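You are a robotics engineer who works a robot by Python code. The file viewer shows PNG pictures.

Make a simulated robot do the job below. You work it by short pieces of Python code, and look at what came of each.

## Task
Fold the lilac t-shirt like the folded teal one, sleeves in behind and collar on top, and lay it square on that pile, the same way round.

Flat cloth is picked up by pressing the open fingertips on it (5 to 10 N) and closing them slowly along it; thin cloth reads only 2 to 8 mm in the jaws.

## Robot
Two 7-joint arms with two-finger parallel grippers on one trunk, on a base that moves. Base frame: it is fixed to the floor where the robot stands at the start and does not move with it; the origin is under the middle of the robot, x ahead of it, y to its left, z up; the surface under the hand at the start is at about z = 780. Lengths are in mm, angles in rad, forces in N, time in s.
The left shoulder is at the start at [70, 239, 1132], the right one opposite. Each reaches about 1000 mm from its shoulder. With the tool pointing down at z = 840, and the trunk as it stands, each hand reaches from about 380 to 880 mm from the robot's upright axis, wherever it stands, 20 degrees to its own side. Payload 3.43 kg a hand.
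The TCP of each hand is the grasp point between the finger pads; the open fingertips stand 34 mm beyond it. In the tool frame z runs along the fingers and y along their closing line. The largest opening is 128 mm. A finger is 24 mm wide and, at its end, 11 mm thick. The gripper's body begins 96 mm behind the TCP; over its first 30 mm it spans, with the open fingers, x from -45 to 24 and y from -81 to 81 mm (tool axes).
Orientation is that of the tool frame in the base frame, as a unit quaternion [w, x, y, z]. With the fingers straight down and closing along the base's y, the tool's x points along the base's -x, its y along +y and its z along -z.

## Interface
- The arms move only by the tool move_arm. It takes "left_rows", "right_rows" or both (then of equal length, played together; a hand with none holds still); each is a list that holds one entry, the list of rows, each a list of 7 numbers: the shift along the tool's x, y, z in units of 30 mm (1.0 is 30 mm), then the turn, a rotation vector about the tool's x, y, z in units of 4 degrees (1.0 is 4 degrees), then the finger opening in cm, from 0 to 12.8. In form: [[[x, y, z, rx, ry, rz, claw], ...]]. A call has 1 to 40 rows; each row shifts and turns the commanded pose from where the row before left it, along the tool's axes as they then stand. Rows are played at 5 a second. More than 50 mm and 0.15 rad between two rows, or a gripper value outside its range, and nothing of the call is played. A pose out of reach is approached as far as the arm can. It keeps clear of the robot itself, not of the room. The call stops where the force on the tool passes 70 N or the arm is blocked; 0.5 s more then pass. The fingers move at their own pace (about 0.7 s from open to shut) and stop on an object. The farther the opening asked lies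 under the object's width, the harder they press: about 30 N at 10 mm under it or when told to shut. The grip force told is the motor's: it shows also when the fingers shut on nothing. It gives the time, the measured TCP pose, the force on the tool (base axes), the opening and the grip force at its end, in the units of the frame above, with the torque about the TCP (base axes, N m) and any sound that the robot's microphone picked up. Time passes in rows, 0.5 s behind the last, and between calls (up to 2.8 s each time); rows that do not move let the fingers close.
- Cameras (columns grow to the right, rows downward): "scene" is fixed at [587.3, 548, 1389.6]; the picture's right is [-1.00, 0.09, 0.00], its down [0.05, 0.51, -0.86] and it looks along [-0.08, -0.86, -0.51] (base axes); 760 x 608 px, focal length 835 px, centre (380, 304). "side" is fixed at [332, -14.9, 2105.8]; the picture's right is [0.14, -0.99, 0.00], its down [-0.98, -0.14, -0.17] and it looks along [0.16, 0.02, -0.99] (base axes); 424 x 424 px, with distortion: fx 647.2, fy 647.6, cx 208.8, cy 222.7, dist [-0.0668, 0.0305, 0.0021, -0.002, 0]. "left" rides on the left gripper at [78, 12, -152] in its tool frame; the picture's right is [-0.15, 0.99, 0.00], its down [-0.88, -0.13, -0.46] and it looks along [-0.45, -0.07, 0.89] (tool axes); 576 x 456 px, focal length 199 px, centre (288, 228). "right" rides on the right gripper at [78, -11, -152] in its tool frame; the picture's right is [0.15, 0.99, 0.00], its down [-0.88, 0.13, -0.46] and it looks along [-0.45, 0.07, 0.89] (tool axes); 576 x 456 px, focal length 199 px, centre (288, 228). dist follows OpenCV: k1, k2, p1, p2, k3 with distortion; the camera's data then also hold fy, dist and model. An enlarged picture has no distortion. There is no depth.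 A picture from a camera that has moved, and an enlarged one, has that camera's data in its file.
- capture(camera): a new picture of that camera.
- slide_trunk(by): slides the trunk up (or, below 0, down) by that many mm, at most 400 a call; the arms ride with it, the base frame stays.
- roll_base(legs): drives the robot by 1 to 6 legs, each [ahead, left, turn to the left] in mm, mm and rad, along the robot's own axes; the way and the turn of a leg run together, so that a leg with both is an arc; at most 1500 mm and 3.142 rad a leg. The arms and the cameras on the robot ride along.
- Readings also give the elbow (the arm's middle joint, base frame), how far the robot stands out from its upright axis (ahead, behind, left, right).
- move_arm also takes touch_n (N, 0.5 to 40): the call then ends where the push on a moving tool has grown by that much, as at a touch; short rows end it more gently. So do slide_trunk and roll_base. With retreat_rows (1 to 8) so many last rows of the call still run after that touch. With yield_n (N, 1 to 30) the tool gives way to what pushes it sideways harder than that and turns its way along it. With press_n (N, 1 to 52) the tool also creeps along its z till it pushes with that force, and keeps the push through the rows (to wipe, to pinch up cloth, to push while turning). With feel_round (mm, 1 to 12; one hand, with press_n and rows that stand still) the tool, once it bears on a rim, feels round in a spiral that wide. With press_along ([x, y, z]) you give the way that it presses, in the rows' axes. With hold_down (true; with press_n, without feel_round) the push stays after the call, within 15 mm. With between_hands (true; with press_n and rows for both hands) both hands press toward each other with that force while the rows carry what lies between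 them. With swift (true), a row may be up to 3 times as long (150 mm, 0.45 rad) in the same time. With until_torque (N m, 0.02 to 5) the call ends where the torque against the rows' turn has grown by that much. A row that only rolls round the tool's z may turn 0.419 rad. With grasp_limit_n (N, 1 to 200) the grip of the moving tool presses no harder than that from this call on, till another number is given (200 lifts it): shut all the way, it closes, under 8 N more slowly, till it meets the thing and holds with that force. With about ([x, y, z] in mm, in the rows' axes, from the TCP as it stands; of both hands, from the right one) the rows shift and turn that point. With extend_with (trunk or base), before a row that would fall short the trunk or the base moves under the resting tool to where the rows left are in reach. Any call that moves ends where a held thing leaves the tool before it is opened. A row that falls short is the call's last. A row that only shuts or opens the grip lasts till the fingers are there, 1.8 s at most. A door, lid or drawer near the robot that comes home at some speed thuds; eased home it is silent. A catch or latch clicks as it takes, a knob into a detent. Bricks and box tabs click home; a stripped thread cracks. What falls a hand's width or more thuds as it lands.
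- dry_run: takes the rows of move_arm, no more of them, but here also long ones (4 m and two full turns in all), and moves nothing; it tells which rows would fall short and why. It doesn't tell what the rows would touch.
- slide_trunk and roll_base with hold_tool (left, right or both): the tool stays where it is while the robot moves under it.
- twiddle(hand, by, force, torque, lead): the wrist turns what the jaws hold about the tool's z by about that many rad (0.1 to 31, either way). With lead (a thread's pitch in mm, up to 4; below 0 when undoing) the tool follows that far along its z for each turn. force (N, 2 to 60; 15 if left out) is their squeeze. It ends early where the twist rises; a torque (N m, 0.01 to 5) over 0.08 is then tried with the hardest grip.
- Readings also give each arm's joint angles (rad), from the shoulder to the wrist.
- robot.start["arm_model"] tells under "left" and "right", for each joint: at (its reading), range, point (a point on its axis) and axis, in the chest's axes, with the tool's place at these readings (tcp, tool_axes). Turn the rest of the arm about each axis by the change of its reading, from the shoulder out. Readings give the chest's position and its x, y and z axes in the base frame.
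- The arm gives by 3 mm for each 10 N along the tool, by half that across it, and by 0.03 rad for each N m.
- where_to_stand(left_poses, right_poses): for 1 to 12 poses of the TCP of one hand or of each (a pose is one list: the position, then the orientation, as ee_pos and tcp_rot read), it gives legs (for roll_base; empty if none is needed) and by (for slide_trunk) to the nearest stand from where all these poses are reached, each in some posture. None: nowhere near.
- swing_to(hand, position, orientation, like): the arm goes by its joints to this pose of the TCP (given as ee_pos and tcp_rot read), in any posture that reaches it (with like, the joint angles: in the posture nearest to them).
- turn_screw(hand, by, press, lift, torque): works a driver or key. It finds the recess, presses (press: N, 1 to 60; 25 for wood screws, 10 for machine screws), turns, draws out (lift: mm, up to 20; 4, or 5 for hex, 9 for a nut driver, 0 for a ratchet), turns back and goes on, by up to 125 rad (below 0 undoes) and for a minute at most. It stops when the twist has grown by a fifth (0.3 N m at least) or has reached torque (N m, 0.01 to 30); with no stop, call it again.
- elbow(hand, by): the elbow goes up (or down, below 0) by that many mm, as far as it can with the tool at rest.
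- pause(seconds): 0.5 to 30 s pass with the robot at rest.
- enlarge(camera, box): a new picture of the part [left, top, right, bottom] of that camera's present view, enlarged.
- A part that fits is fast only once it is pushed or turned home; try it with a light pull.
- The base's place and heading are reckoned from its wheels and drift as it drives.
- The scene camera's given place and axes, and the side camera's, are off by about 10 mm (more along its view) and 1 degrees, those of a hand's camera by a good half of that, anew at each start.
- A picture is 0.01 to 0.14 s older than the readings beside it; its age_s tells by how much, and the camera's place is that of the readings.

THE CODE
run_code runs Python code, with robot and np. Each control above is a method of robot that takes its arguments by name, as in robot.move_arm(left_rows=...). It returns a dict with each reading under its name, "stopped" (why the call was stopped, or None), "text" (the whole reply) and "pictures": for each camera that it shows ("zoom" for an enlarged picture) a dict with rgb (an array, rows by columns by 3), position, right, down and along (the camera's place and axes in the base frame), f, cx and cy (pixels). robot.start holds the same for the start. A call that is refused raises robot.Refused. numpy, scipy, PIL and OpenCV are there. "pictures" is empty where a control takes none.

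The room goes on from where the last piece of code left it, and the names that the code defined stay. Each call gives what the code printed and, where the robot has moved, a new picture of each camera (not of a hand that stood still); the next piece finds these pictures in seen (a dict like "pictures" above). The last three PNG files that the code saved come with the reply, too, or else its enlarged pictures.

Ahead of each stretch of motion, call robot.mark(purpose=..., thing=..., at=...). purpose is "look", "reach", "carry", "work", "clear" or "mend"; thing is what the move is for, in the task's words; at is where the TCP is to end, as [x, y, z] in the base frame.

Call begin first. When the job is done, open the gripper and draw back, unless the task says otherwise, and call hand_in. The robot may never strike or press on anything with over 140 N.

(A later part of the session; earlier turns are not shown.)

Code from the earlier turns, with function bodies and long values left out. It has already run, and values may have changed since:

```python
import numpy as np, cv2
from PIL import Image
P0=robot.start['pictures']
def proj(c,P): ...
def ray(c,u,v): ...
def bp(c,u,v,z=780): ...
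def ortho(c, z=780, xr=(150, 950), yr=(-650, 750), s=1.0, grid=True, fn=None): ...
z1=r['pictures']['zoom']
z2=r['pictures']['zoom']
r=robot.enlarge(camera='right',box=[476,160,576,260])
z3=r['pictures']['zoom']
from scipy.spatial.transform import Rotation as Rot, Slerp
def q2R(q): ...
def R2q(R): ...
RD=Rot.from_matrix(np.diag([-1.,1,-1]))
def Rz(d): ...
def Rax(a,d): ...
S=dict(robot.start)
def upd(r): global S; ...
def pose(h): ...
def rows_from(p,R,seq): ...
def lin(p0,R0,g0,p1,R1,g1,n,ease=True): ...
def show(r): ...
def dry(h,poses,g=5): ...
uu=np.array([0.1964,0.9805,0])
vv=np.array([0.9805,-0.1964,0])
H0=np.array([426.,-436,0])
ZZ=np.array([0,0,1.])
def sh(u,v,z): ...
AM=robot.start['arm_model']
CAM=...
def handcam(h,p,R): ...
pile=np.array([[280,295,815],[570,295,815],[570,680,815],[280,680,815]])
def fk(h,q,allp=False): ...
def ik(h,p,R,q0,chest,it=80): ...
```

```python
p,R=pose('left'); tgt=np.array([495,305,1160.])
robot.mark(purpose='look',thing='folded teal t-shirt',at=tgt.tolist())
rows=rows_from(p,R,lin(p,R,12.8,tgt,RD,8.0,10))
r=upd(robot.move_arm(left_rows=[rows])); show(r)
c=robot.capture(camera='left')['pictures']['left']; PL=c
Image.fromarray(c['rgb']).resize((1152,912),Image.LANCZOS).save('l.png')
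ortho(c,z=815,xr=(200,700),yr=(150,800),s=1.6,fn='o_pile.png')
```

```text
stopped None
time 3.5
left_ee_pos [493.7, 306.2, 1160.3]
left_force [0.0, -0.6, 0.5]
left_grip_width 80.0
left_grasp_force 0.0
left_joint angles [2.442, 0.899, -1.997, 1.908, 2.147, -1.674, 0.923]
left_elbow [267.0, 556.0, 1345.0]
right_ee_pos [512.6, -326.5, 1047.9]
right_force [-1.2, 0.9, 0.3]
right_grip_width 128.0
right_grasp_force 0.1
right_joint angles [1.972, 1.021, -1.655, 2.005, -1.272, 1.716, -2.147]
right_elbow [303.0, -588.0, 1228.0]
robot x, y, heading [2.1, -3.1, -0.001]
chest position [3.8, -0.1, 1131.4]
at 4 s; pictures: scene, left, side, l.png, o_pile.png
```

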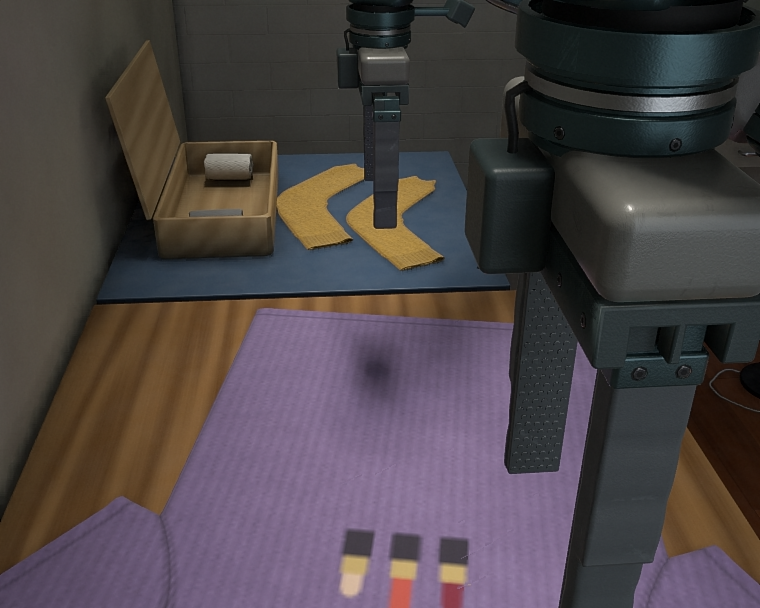

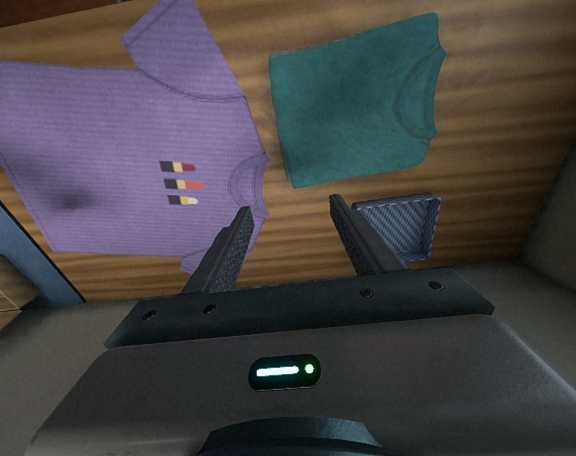

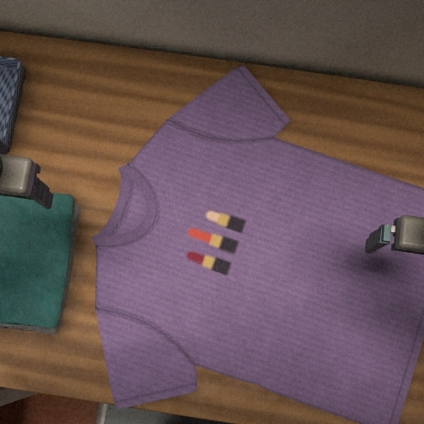

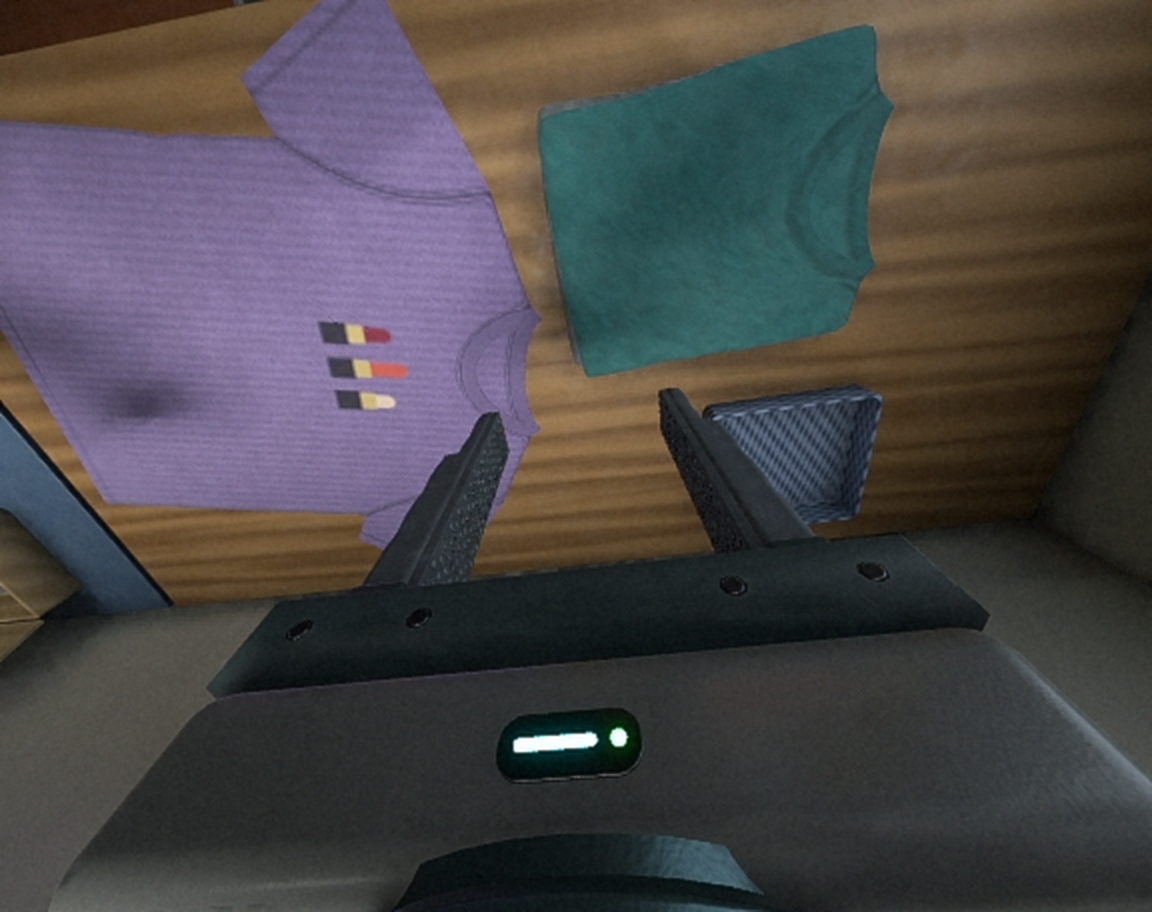

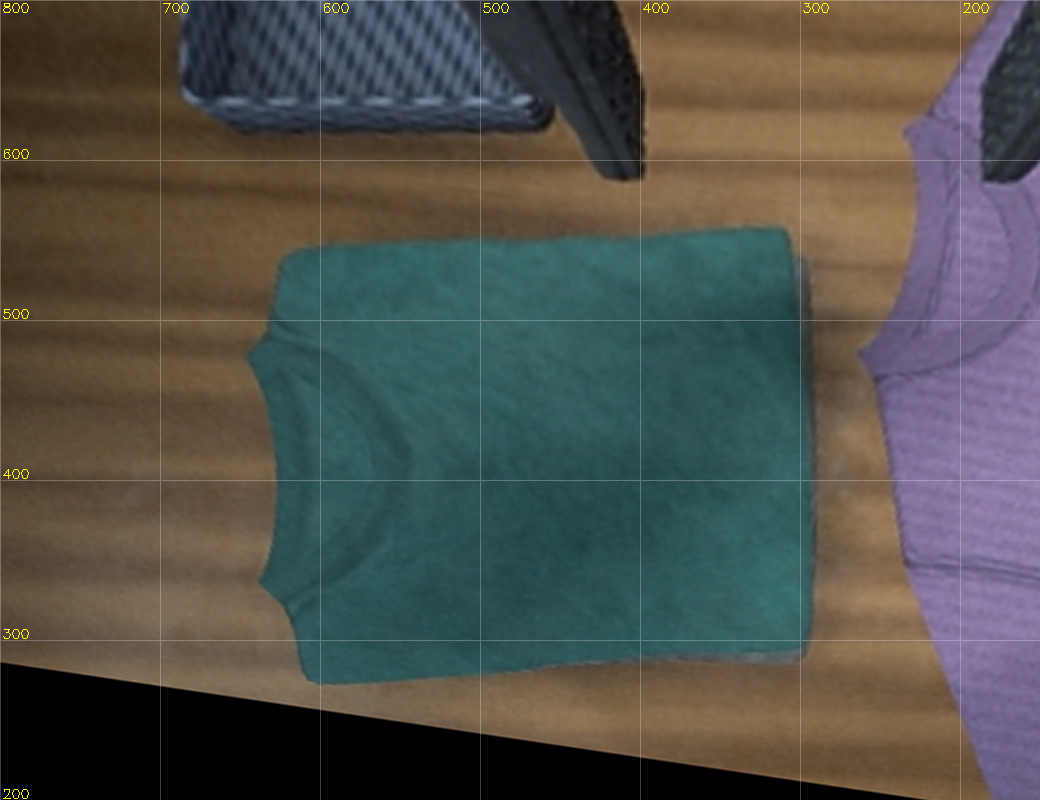

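```python
zp=robot.enlarge(camera='left',box=[240,0,480,190])['pictures']['zoom']
zs=robot.enlarge(camera='left',box=[0,0,290,290])['pictures']['zoom']
def tri(obs):
    A=np.zeros((3,3)); b=np.zeros(3)
    for c,u,v in obs:
        d=ray(c,u,v); M=np.eye(3)-np.outer(d,d); A+=M; b+=M@np.asarray(c['position'])
    X=np.linalg.solve(A,b); return X.round(1),[ (proj(c,X)-[u,v]).round(1).tolist() for c,u,v in obs]
print('teal corner',tri([(z2,69,148),(z3,530,343),(PL,292.5,187.5)]))
print('collar near tip',tri([(P0['left'],365.5,9),(z3,494,169),(PL,270,159)]))
print('collar far tip',tri([(P0['left'],349.5,105),(z3,232,421),(PL,269.5,215)]))
print('far hem',tri([(P0['left'],66.5,164.5),(P0['scene'],258,309),(PL,52,250)]))
ortho(PL,z=780,xr=(100,950),yr=(-550,750),fn='o_l2.png')
Image.fromarray(zp['rgb']).resize((1152,912),Image.LANCZOS).save('zp.png')
```

```text
teal corner (array([559.2, 308.8, 808.8]), [[0.5, -8.5], [-9.1, 3.4], [0.7, 0.6]])
collar near tip (array([483.2, 260.2, 784.2]), [[0.5, -1.4], [-5.1, 1.9], [-0.0, 0.1]])
collar far tip (array([635.1, 229.7, 782.8]), [[0.4, -1.0], [-4.0, 2.3], [-0.0, -0.0]])
far hem (array([ 663.3, -505.5,  764.7]), [[-0.2, 0.6], [2.1, 0.7], [0.3, 0.5]])
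at 4 s; pictures: o_l2.png, zp.png
```

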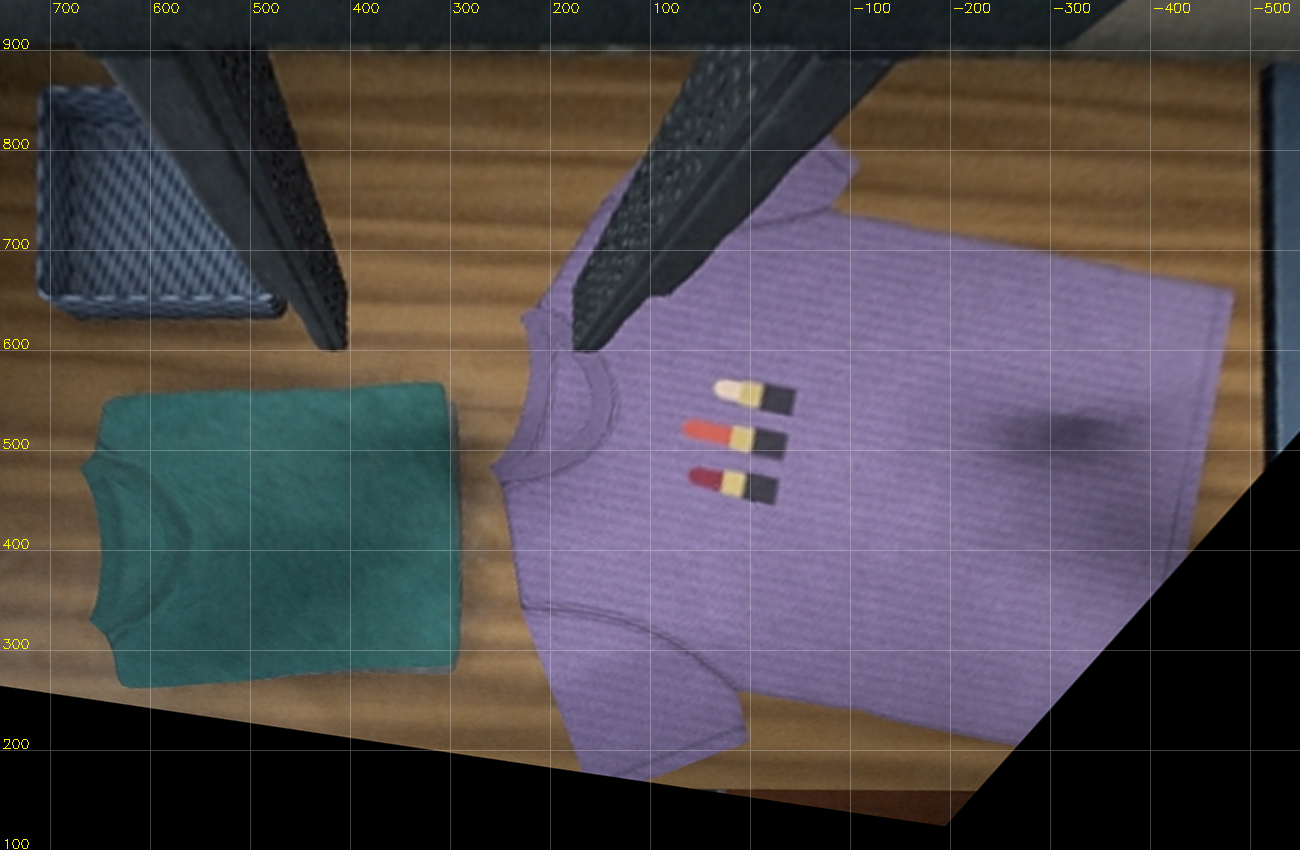

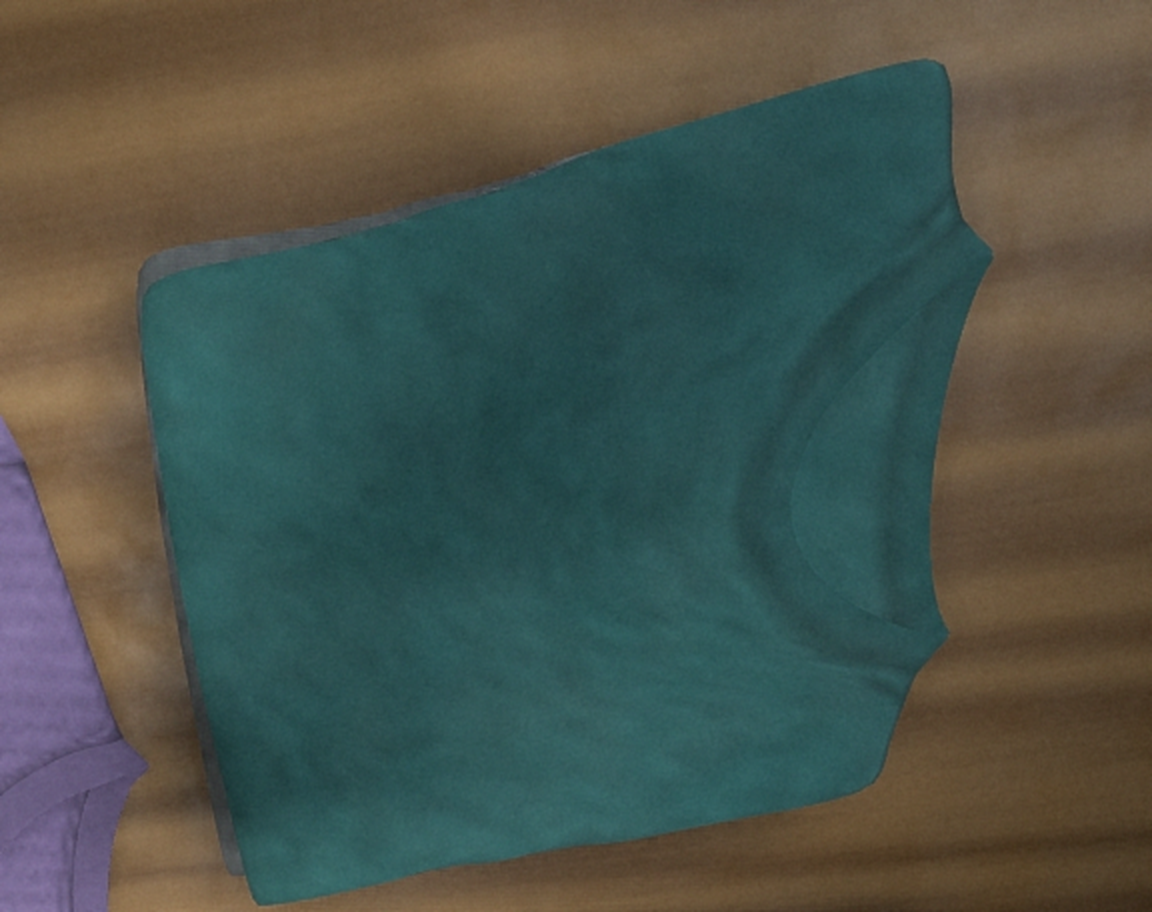

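```python
a=np.radians(11.25); uu=np.array([np.sin(a),np.cos(a),0]); vv=np.array([np.cos(a),-np.sin(a),0]); H0=np.array([424.5,-435,0])
RS=Rz(-101.25)*RD
def spline_path(p0,R0,g0,wps,R1,g1,n,rot_done=0.85):
    from scipy.interpolate import CubicSpline, PchipInterpolator
    P=np.array([p0]+list(wps),float); s=np.r_[0,np.cumsum(np.linalg.norm(np.diff(P,axis=0),axis=1))]; s/=s[-1]
    cs=PchipInterpolator(s,P) if len(P)>2 else (lambda t: P[0]+(P[1]-P[0])*t)
    sl=Slerp([0,1],Rot.concatenate([R0,R1])); out=[]
    for i in range(1,n+1):
        t=i/n; te=0.4*t+0.6*(0.5-0.5*np.cos(np.pi*t)); tr=min(1,t/rot_done)
        out.append((np.array(cs(te)),sl(tr),g0+(g1-g0)*tr))
    return out
def chk(rows):
    r=np.array(rows); return round(float(np.linalg.norm(r[:,:3],axis=1).max()*30),1), round(float(np.linalg.norm(r[:,3:6],axis=1).max()*np.radians(4)),3)
tL=sh(630,137,826); tR=sh(30,137,826)
pL,RL=pose('left'); pR,RR=pose('right')
rl=rows_from(pL,RL,spline_path(pL,RL,8.0,[tL+[-15,12,90],tL],RS,5.5,17))
rr=rows_from(pR,RR,spline_path(pR,RR,12.8,[tR+[-5,10,70],tR],RS,5.5,17))
print(chk(rl),chk(rr),tL,tR)
print(robot.dry_run(left_rows=[rl],right_rows=[rr])['text'])
robot.mark(purpose='reach',thing='lilac t-shirt, far side at shoulder and hem',at=tL.tolist())
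r=upd(robot.move_arm(left_rows=[rl],right_rows=[rr])); show(r)
```

```text
(33.0, 0.122) (19.9, 0.122) [681.77448629 156.16735254 826.        ] [ 564.72029308 -432.3038157   826.        ]
every row is in reach
stopped None
time 8.5
left_ee_pos [681.7, 156.0, 826.8]
left_force [-0.1, -0.5, 0.5]
left_grip_width 54.9
left_grasp_force 0.0
left_joint angles [1.686, 0.459, -1.95, 1.466, 1.705, -1.255, -0.801]
left_elbow [466.0, 402.0, 1165.0]
right_ee_pos [564.3, -432.0, 827.3]
right_force [-0.8, -0.7, 0.3]
right_grip_width 53.9
right_grasp_force 0.0
right_joint angles [1.667, 1.122, -1.881, 1.808, -1.585, 1.337, -0.691]
right_elbow [283.0, -612.0, 1143.0]
robot x, y, heading [2.1, -3.1, -0.001]
chest position [4.9, -1.2, 1131.6]
at 9 s; pictures: scene, right, left, side
```

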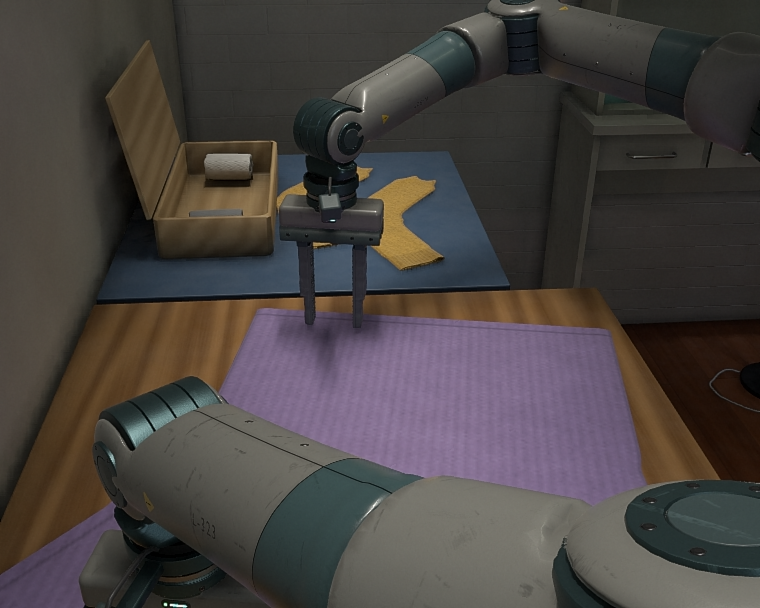

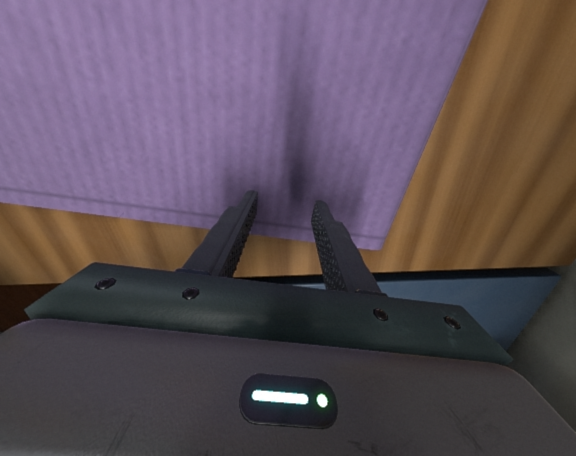

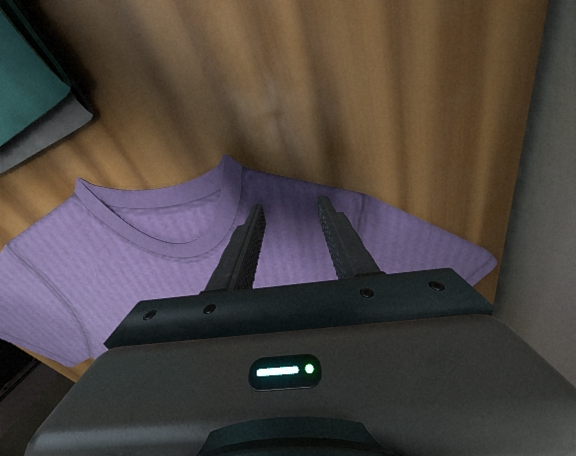

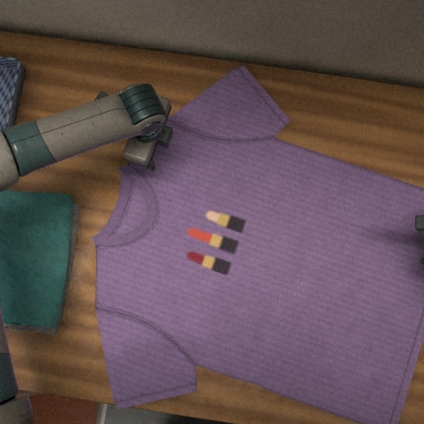

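```python
def mark_img(im,pts,xr,yr,s,col=(255,0,0)):
    for p in pts: cv2.circle(im,(int((yr[1]-p[1])*s),int((xr[1]-p[0])*s)),3,col,-1)
    return im
ims=[]
for h,xr,yr in (('left',(420,920),(0,300)),('right',(300,800),(-550,-250))):
    p,R=pose(h); im=ortho(seen[h],z=782,xr=xr,yr=yr,s=2)
    pts=[p+R.apply([x,y,34]) for x in (-12,12) for y in (-27,27)]
    ims.append(mark_img(im,pts,xr,yr,2))
Image.fromarray(np.hstack(ims)).save('chk.png')
z=robot.enlarge(camera='left',box=[60,120,380,280])['pictures']['zoom']
Image.fromarray(z['rgb']).resize((1152,912),Image.LANCZOS).save('z.png')
```

```text
at 9 s; pictures: chk.png, z.png
```

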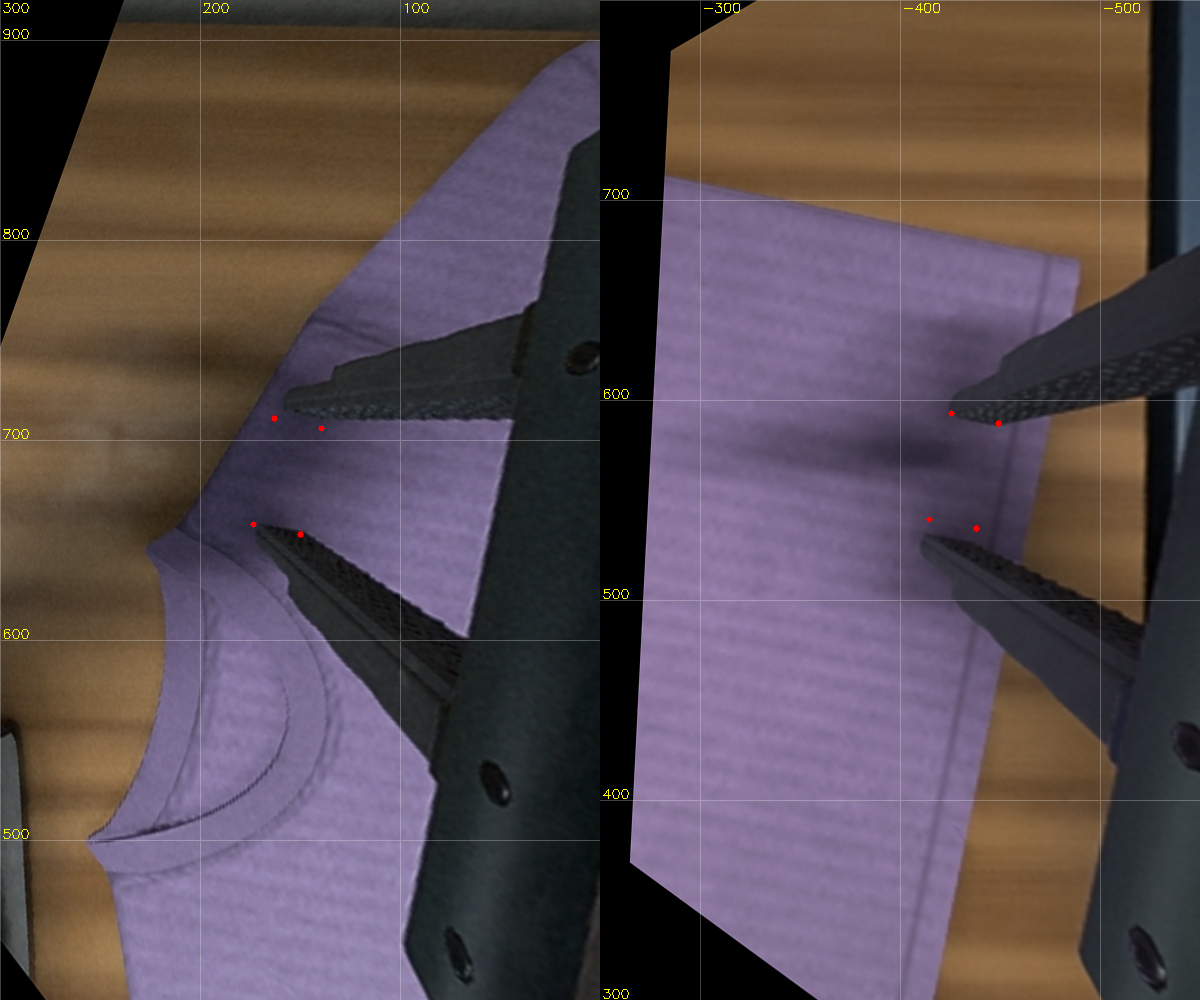

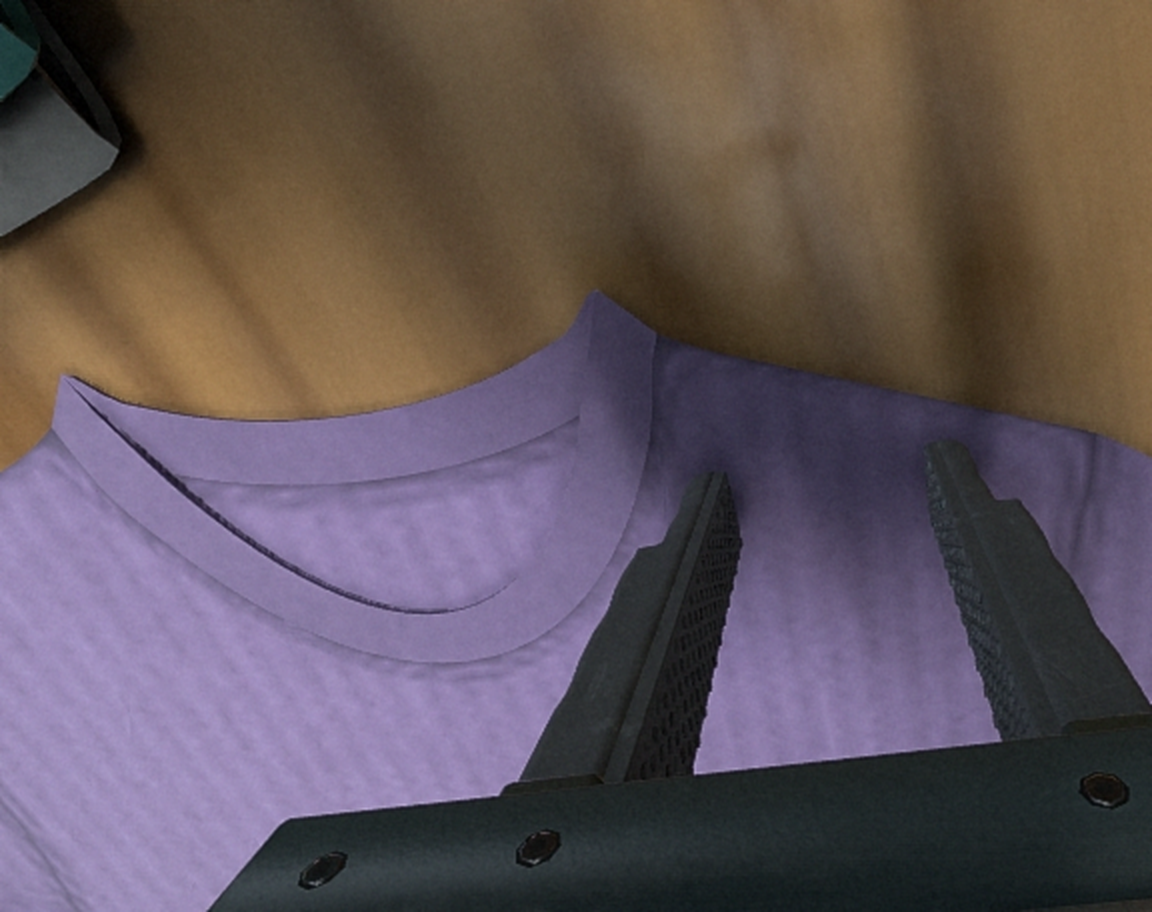

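```python
def pinch_rows(g0,down,nst=4,ncl=10):
    rows=[[0,0,down/2/30,0,0,0,g0]]*2+[[0,0,0,0,0,0,g0]]*nst
    rows+=[[0,0,0,0,0,0,float(g0*(1-(i+1)/ncl))] for i in range(ncl)]+[[0,0,0,0,0,0,0]]*2
    return rows
robot.mark(purpose='reach',thing='lilac t-shirt, pinch at shoulder and hem',at=sh(630,137,814).tolist())
pr=pinch_rows(5.5,9)
r=upd(robot.move_arm(left_rows=[pr],right_rows=[pr],press_n=7)); print(r['text'])
```

```text
time: 19.1
left_ee_pos: [682.5, 155.2, 816.6]
left_tcp_rot: [0.004, 0.772, 0.635, 0.001]
left_force: [-0.8, -0.7, 6.9]
left_mean force: [-0.26, -0.61, 7.15]
left_torque: [0.05, 0.0, 0.0]
left_grip_width: 4.0
left_grasp_force: 29.6
left_joint angles: [1.662, 0.457, -1.943, 1.454, 1.691, -1.244, -0.801]
left_elbow: [467.0, 402.0, 1156.0]
right_ee_pos: [564.9, -431.9, 816.3]
right_tcp_rot: [0.002, 0.773, 0.635, 0.003]
right_force: [-0.3, 0.8, 6.8]
right_mean force: [-0.62, 0.43, 7.06]
right_torque: [0.04, -0.22, 0.0]
right_grip_width: 7.1
right_grasp_force: 4.5
right_joint angles: [1.641, 1.119, -1.878, 1.799, -1.604, 1.318, -0.693]
right_elbow: [286.0, -611.0, 1137.0]
left joints allow a turn about the tool's z of: [2.094, -4.014]
right joints allow a turn about the tool's z of: [3.665, -2.269]
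trunk travel left (down, up): [-612.0, 328.0]
robot x, y, heading: [2.1, -3.1, -0.001]
stands out: [750.0, 300.0, 480.0, 690.0]
chest position: [3.7, -0.9, 1131.6]
chest axes: [[1.0, 0.0, -0.0032], [0.0, 1.0, 0.0008], [0.0032, -0.0008, 1.0]]
at 19 s; pictures: scene, right, left, side
```

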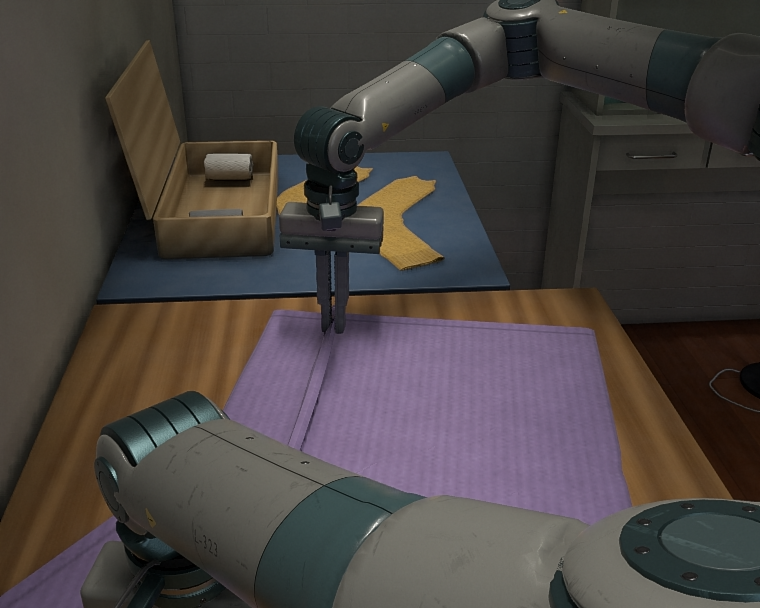

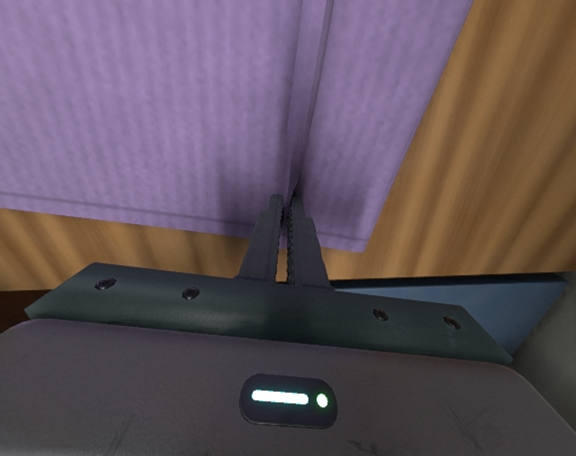

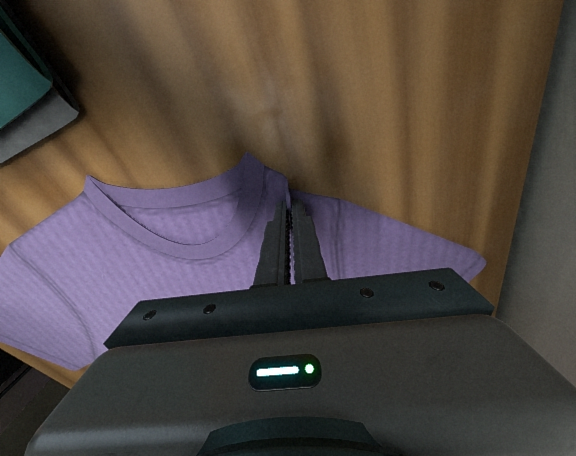

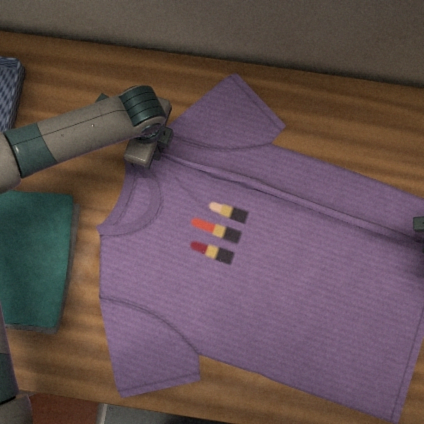

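```python
ZT=782.5
def tip(h):
    p,R=pose(h); return p+R.apply([0,0,34])
def tcp_from(t,R): return np.asarray(t,float)-R.apply([0,0,34])
def uv(p): d=np.asarray(p)-H0; return round(float(d@uu),1),round(float(d@vv),1),round(float(p[2]-ZT),1)
print(uv(tip('left')),uv(tip('right')))
D0=np.linalg.norm(tip('left')-tip('right')); print(D0)
def pair(uL,vL,hL,vR,hR,D):
    du=np.sqrt(D*D-(vL-vR)**2-(hL-hR)**2)
    return sh(uL,vL,ZT+hL),sh(uL-du,vR,ZT+hR)
def ease(t,k=0.6): return (1-k)*t+k*(0.5-0.5*np.cos(np.pi*t))
liftL=[];liftR=[]; n=18
for i in range(1,n+1):
    t=ease(i/n); th=np.sin(t*np.pi/2)*0.35+0.65*t
    a_,b_=pair(629.3-2*t,138-288*t,262*th,137.5-225*t,232*th,D0+1)
    RLq=Rax(uu,8*t)*RS; RRq=Rax(uu,8*t)*RS
    liftL.append((tcp_from(a_,RLq),RLq,0)); liftR.append((tcp_from(b_,RRq),RRq,0))
layL=[];layR=[]; n=20
for i in range(1,n+1):
    t=ease(i/n)
    a_,b_=pair(627.3+2*t,-150+298*t,262-254*t,-87.5+260*t,232-224*t,D0+1)
    Rq=Rax(uu,8+14*t)*RS
    layL.append((tcp_from(a_,Rq),Rq,0)); layR.append((tcp_from(b_,Rq),Rq,0))
rl=rows_from(*pose('left'),liftL+layL); rr=rows_from(*pose('right'),liftR+layR)
print(chk(rl),chk(rr)); print(robot.dry_run(left_rows=[rl],right_rows=[rr])['text'])
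for h,seq in (('left',liftL+layL),('right',liftR+layR)):
    q=S[h+'_joint angles']
    for k,(p,R,g) in enumerate(seq):
        q,e,m,el=ik(h,p,R,q,np.array([4,-1,1131.6]),it=25)
        if k in (8,17,27,37): print(h,p.round(),round(e),round(m,2),q.round(2))
```

```text
(629.1, 138.2, 0.1) (30.5, 137.3, -0.2)
598.5710453536805
(29.5, 0.016) (24.5, 0.016)
every row is in reach
left [544. 182. 966.] 0 0.57 [ 1.93  0.66 -1.88  1.92  1.88 -1.44 -0.58]
left [ 404.  209. 1078.] 0 0.31 [ 2.18  0.8  -1.77  2.21  2.18 -1.58 -0.42]
left [555. 180. 950.] 0 0.46 [ 1.87  0.57 -1.9   1.72  2.   -1.55 -0.7 ]
left [705. 151. 822.] 0 0.34 [ 1.57  0.16 -1.96  0.75  1.99 -1.67 -1.22]
right [ 457. -411.  949.] 0 0.38 [ 1.88  1.27 -1.79  2.1  -1.39  1.63 -0.55]
right [ 350. -388. 1048.] 0 0.21 [ 2.48  1.32 -2.11  2.31 -1.05  1.75 -0.41]
right [ 481. -415.  935.] 0 0.35 [ 2.11  1.1  -2.22  1.88 -1.19  1.53 -0.72]
right [ 612. -441.  822.] 0 0.37 [ 1.73  0.78 -2.19  1.18 -1.07  1.5  -1.12]
at 19 s; pictures: scene, side
```

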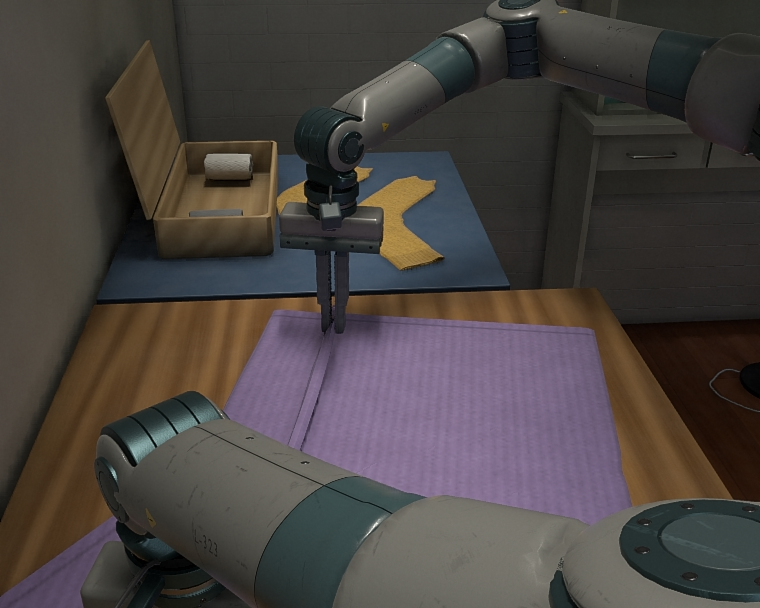

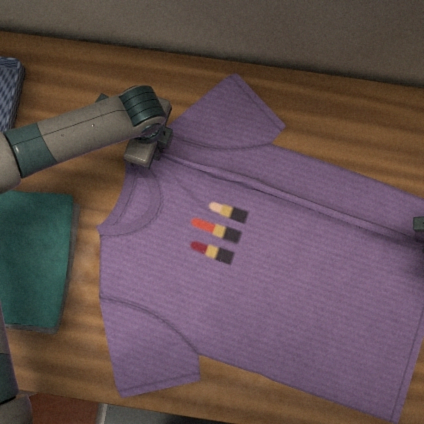

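```python
rl=rows_from(*pose('left'),liftL); rr=rows_from(*pose('right'),liftR)
robot.mark(purpose='work',thing='lilac t-shirt, fold far side and sleeve behind',at=liftL[-1][0].tolist())
r=upd(robot.move_arm(left_rows=[rl],right_rows=[rr])); show(r)
print(uv(tip('left')),uv(tip('right')),np.linalg.norm(tip('left')-tip('right')))
```

```text
stopped None
time 23.2
left_ee_pos [405.4, 209.1, 1075.6]
left_force [0.1, -1.2, -0.6]
left_grip_width 4.0
left_grasp_force 30.4
left_joint angles [2.175, 0.806, -1.761, 2.22, 2.178, -1.588, -0.407]
left_elbow [337.0, 526.0, 1309.0]
right_ee_pos [350.1, -387.0, 1045.4]
right_force [-0.6, 0.5, -0.3]
right_grip_width 3.4
right_grasp_force 30.3
right_joint angles [2.075, 1.351, -1.637, 2.32, -1.061, 1.855, -0.33]
right_elbow [181.0, -650.0, 1191.0]
robot x, y, heading [2.1, -3.1, -0.001]
chest position [3.1, -0.7, 1132.4]
(628.2, -149.2, 259.4) (32.4, -87.1, 229.2) 599.7584229642522
at 24 s; pictures: scene, right, left, side
```

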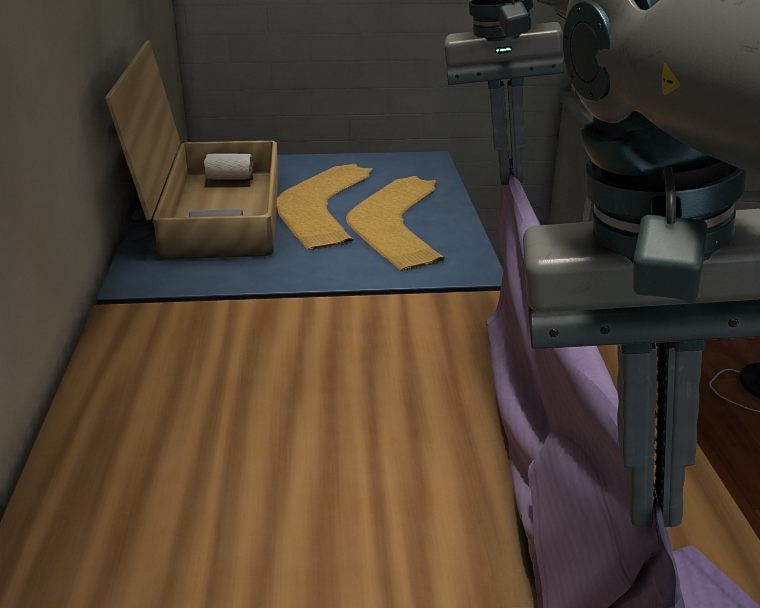

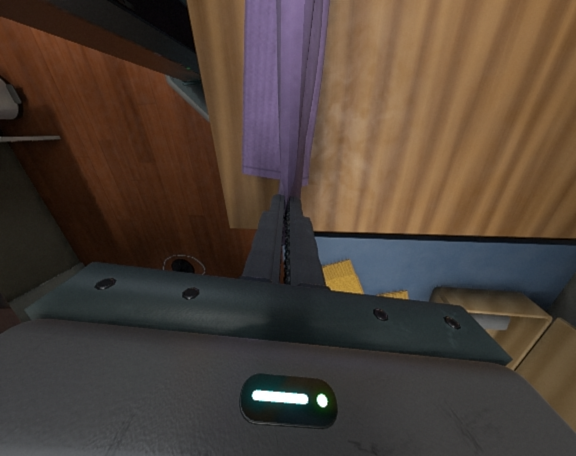

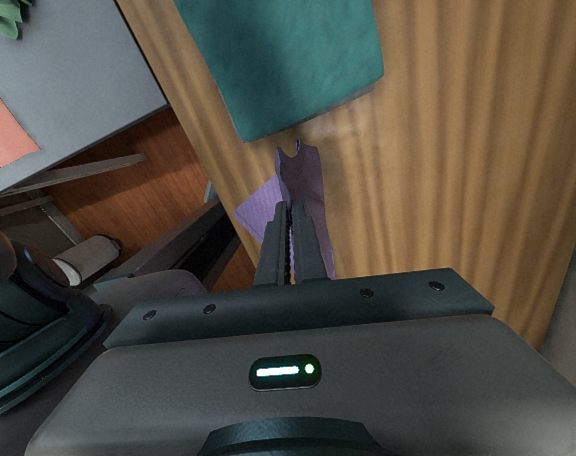

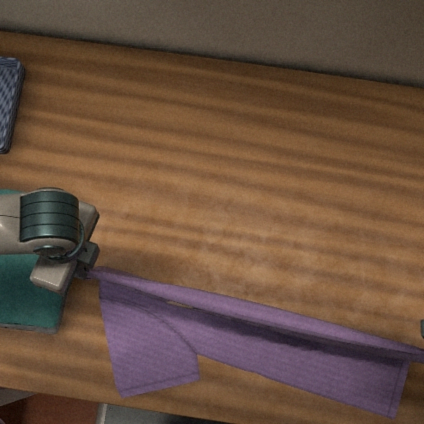

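```python
z=robot.enlarge(camera='scene',box=[380,304,760,608])['pictures']['zoom']
z=robot.enlarge(camera='left',box=[200,120,420,294])['pictures']['zoom']
z=robot.enlarge(camera='right',box=[160,0,440,222])['pictures']['zoom']
```

```text
at 24 s; pictures: 025_zoom.png, 026_zoom.png, 027_zoom.png
```

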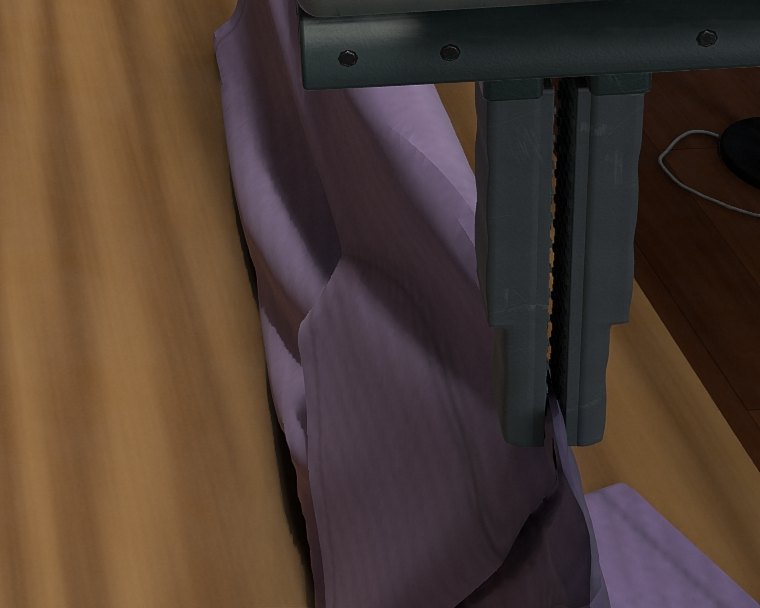

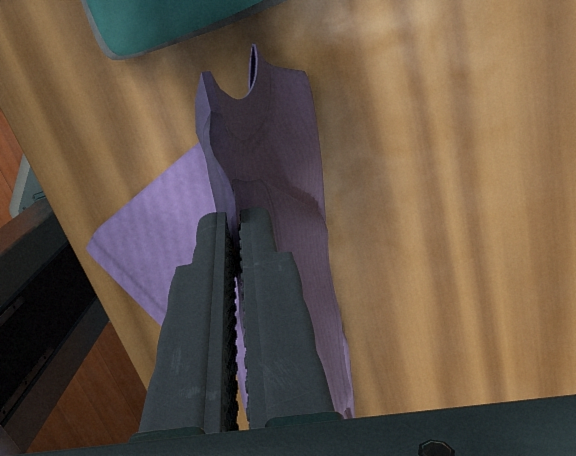

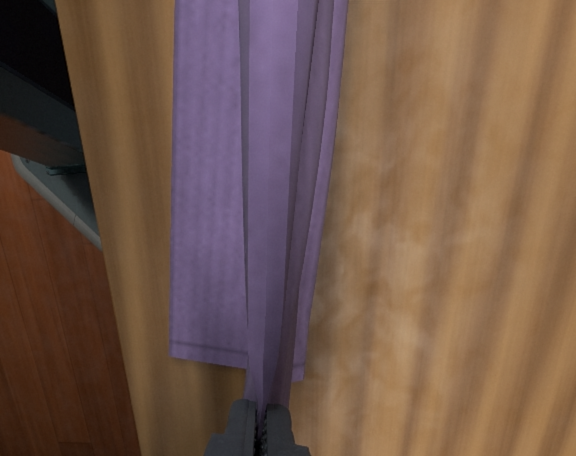

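```python
layL=[];layR=[]; n=22
for i in range(1,n+1):
    t=ease(i/n); td=np.interp(t,[0,0.17,1],[0,0.06,1])
    a_,b_=pair(628+1.3*t,-149+298*t,260-251*td,-87+260*t,230-221*td,D0+1)
    Rq=Rax(uu,8+14*t)*RS
    layL.append((tcp_from(a_,Rq),Rq,0)); layR.append((tcp_from(b_,Rq),Rq,0))
rl=rows_from(*pose('left'),layL); rr=rows_from(*pose('right'),layR)
robot.mark(purpose='work',thing='lilac t-shirt, fold far side and sleeve behind',at=layL[-1][0].tolist())
r=upd(robot.move_arm(left_rows=[rl],right_rows=[rr])); show(r)
print(uv(tip('left')),uv(tip('right')),np.linalg.norm(tip('left')-tip('right')))
```

```text
stopped None
time 29.2
left_ee_pos [705.2, 150.8, 822.6]
left_force [-0.3, -0.6, 0.2]
left_grip_width 4.0
left_grasp_force 29.7
left_joint angles [1.569, 0.192, -1.913, 0.81, 1.957, -1.677, -1.187]
left_elbow [496.0, 291.0, 1120.0]
right_ee_pos [612.5, -441.6, 822.4]
right_force [-0.9, 0.4, -0.1]
right_grip_width 3.4
right_grasp_force 29.8
right_joint angles [1.581, 0.85, -1.85, 1.216, -1.269, 1.646, -1.038]
right_elbow [376.0, -541.0, 1126.0]
robot x, y, heading [2.1, -3.1, -0.001]
chest position [5.8, -1.5, 1131.8]
(629.2, 148.3, 8.6) (30.3, 172.9, 8.4) 599.4523488106526
at 29 s; pictures: scene, right, left, side
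```

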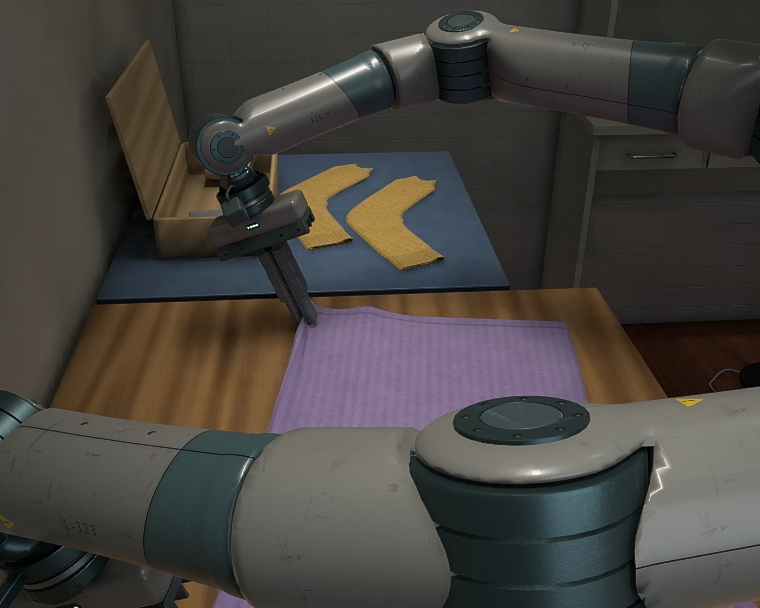

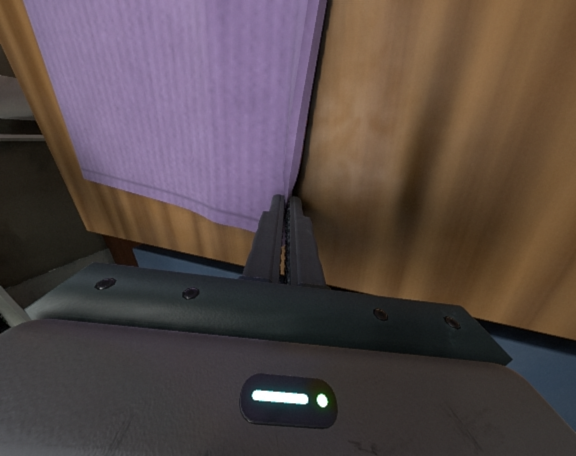

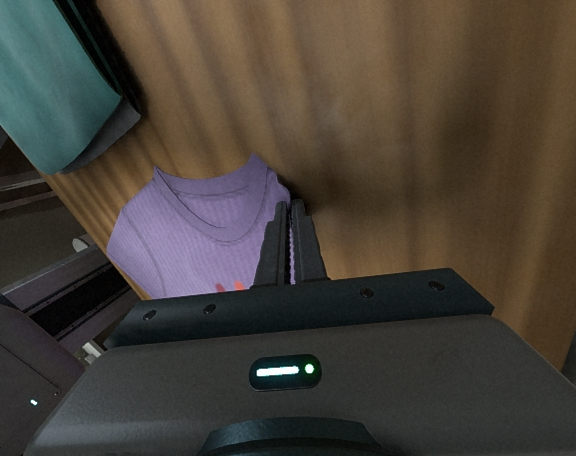

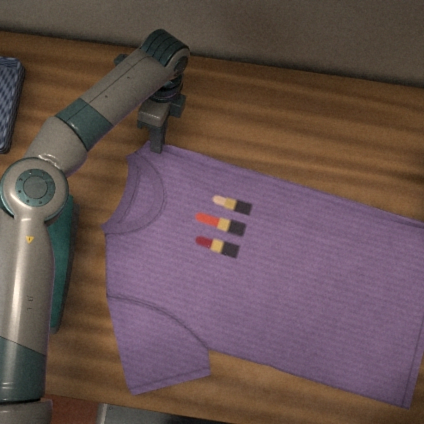

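```python
z=robot.enlarge(camera='scene',box=[250,260,480,444])['pictures']['zoom']
z=robot.enlarge(camera='right',box=[120,90,350,272])['pictures']['zoom']
z=robot.enlarge(camera='side',box=[90,100,424,424])['pictures']['zoom']
```

```text
at 29 s; pictures: 030_zoom.png, 031_zoom.png, 032_zoom.png
```

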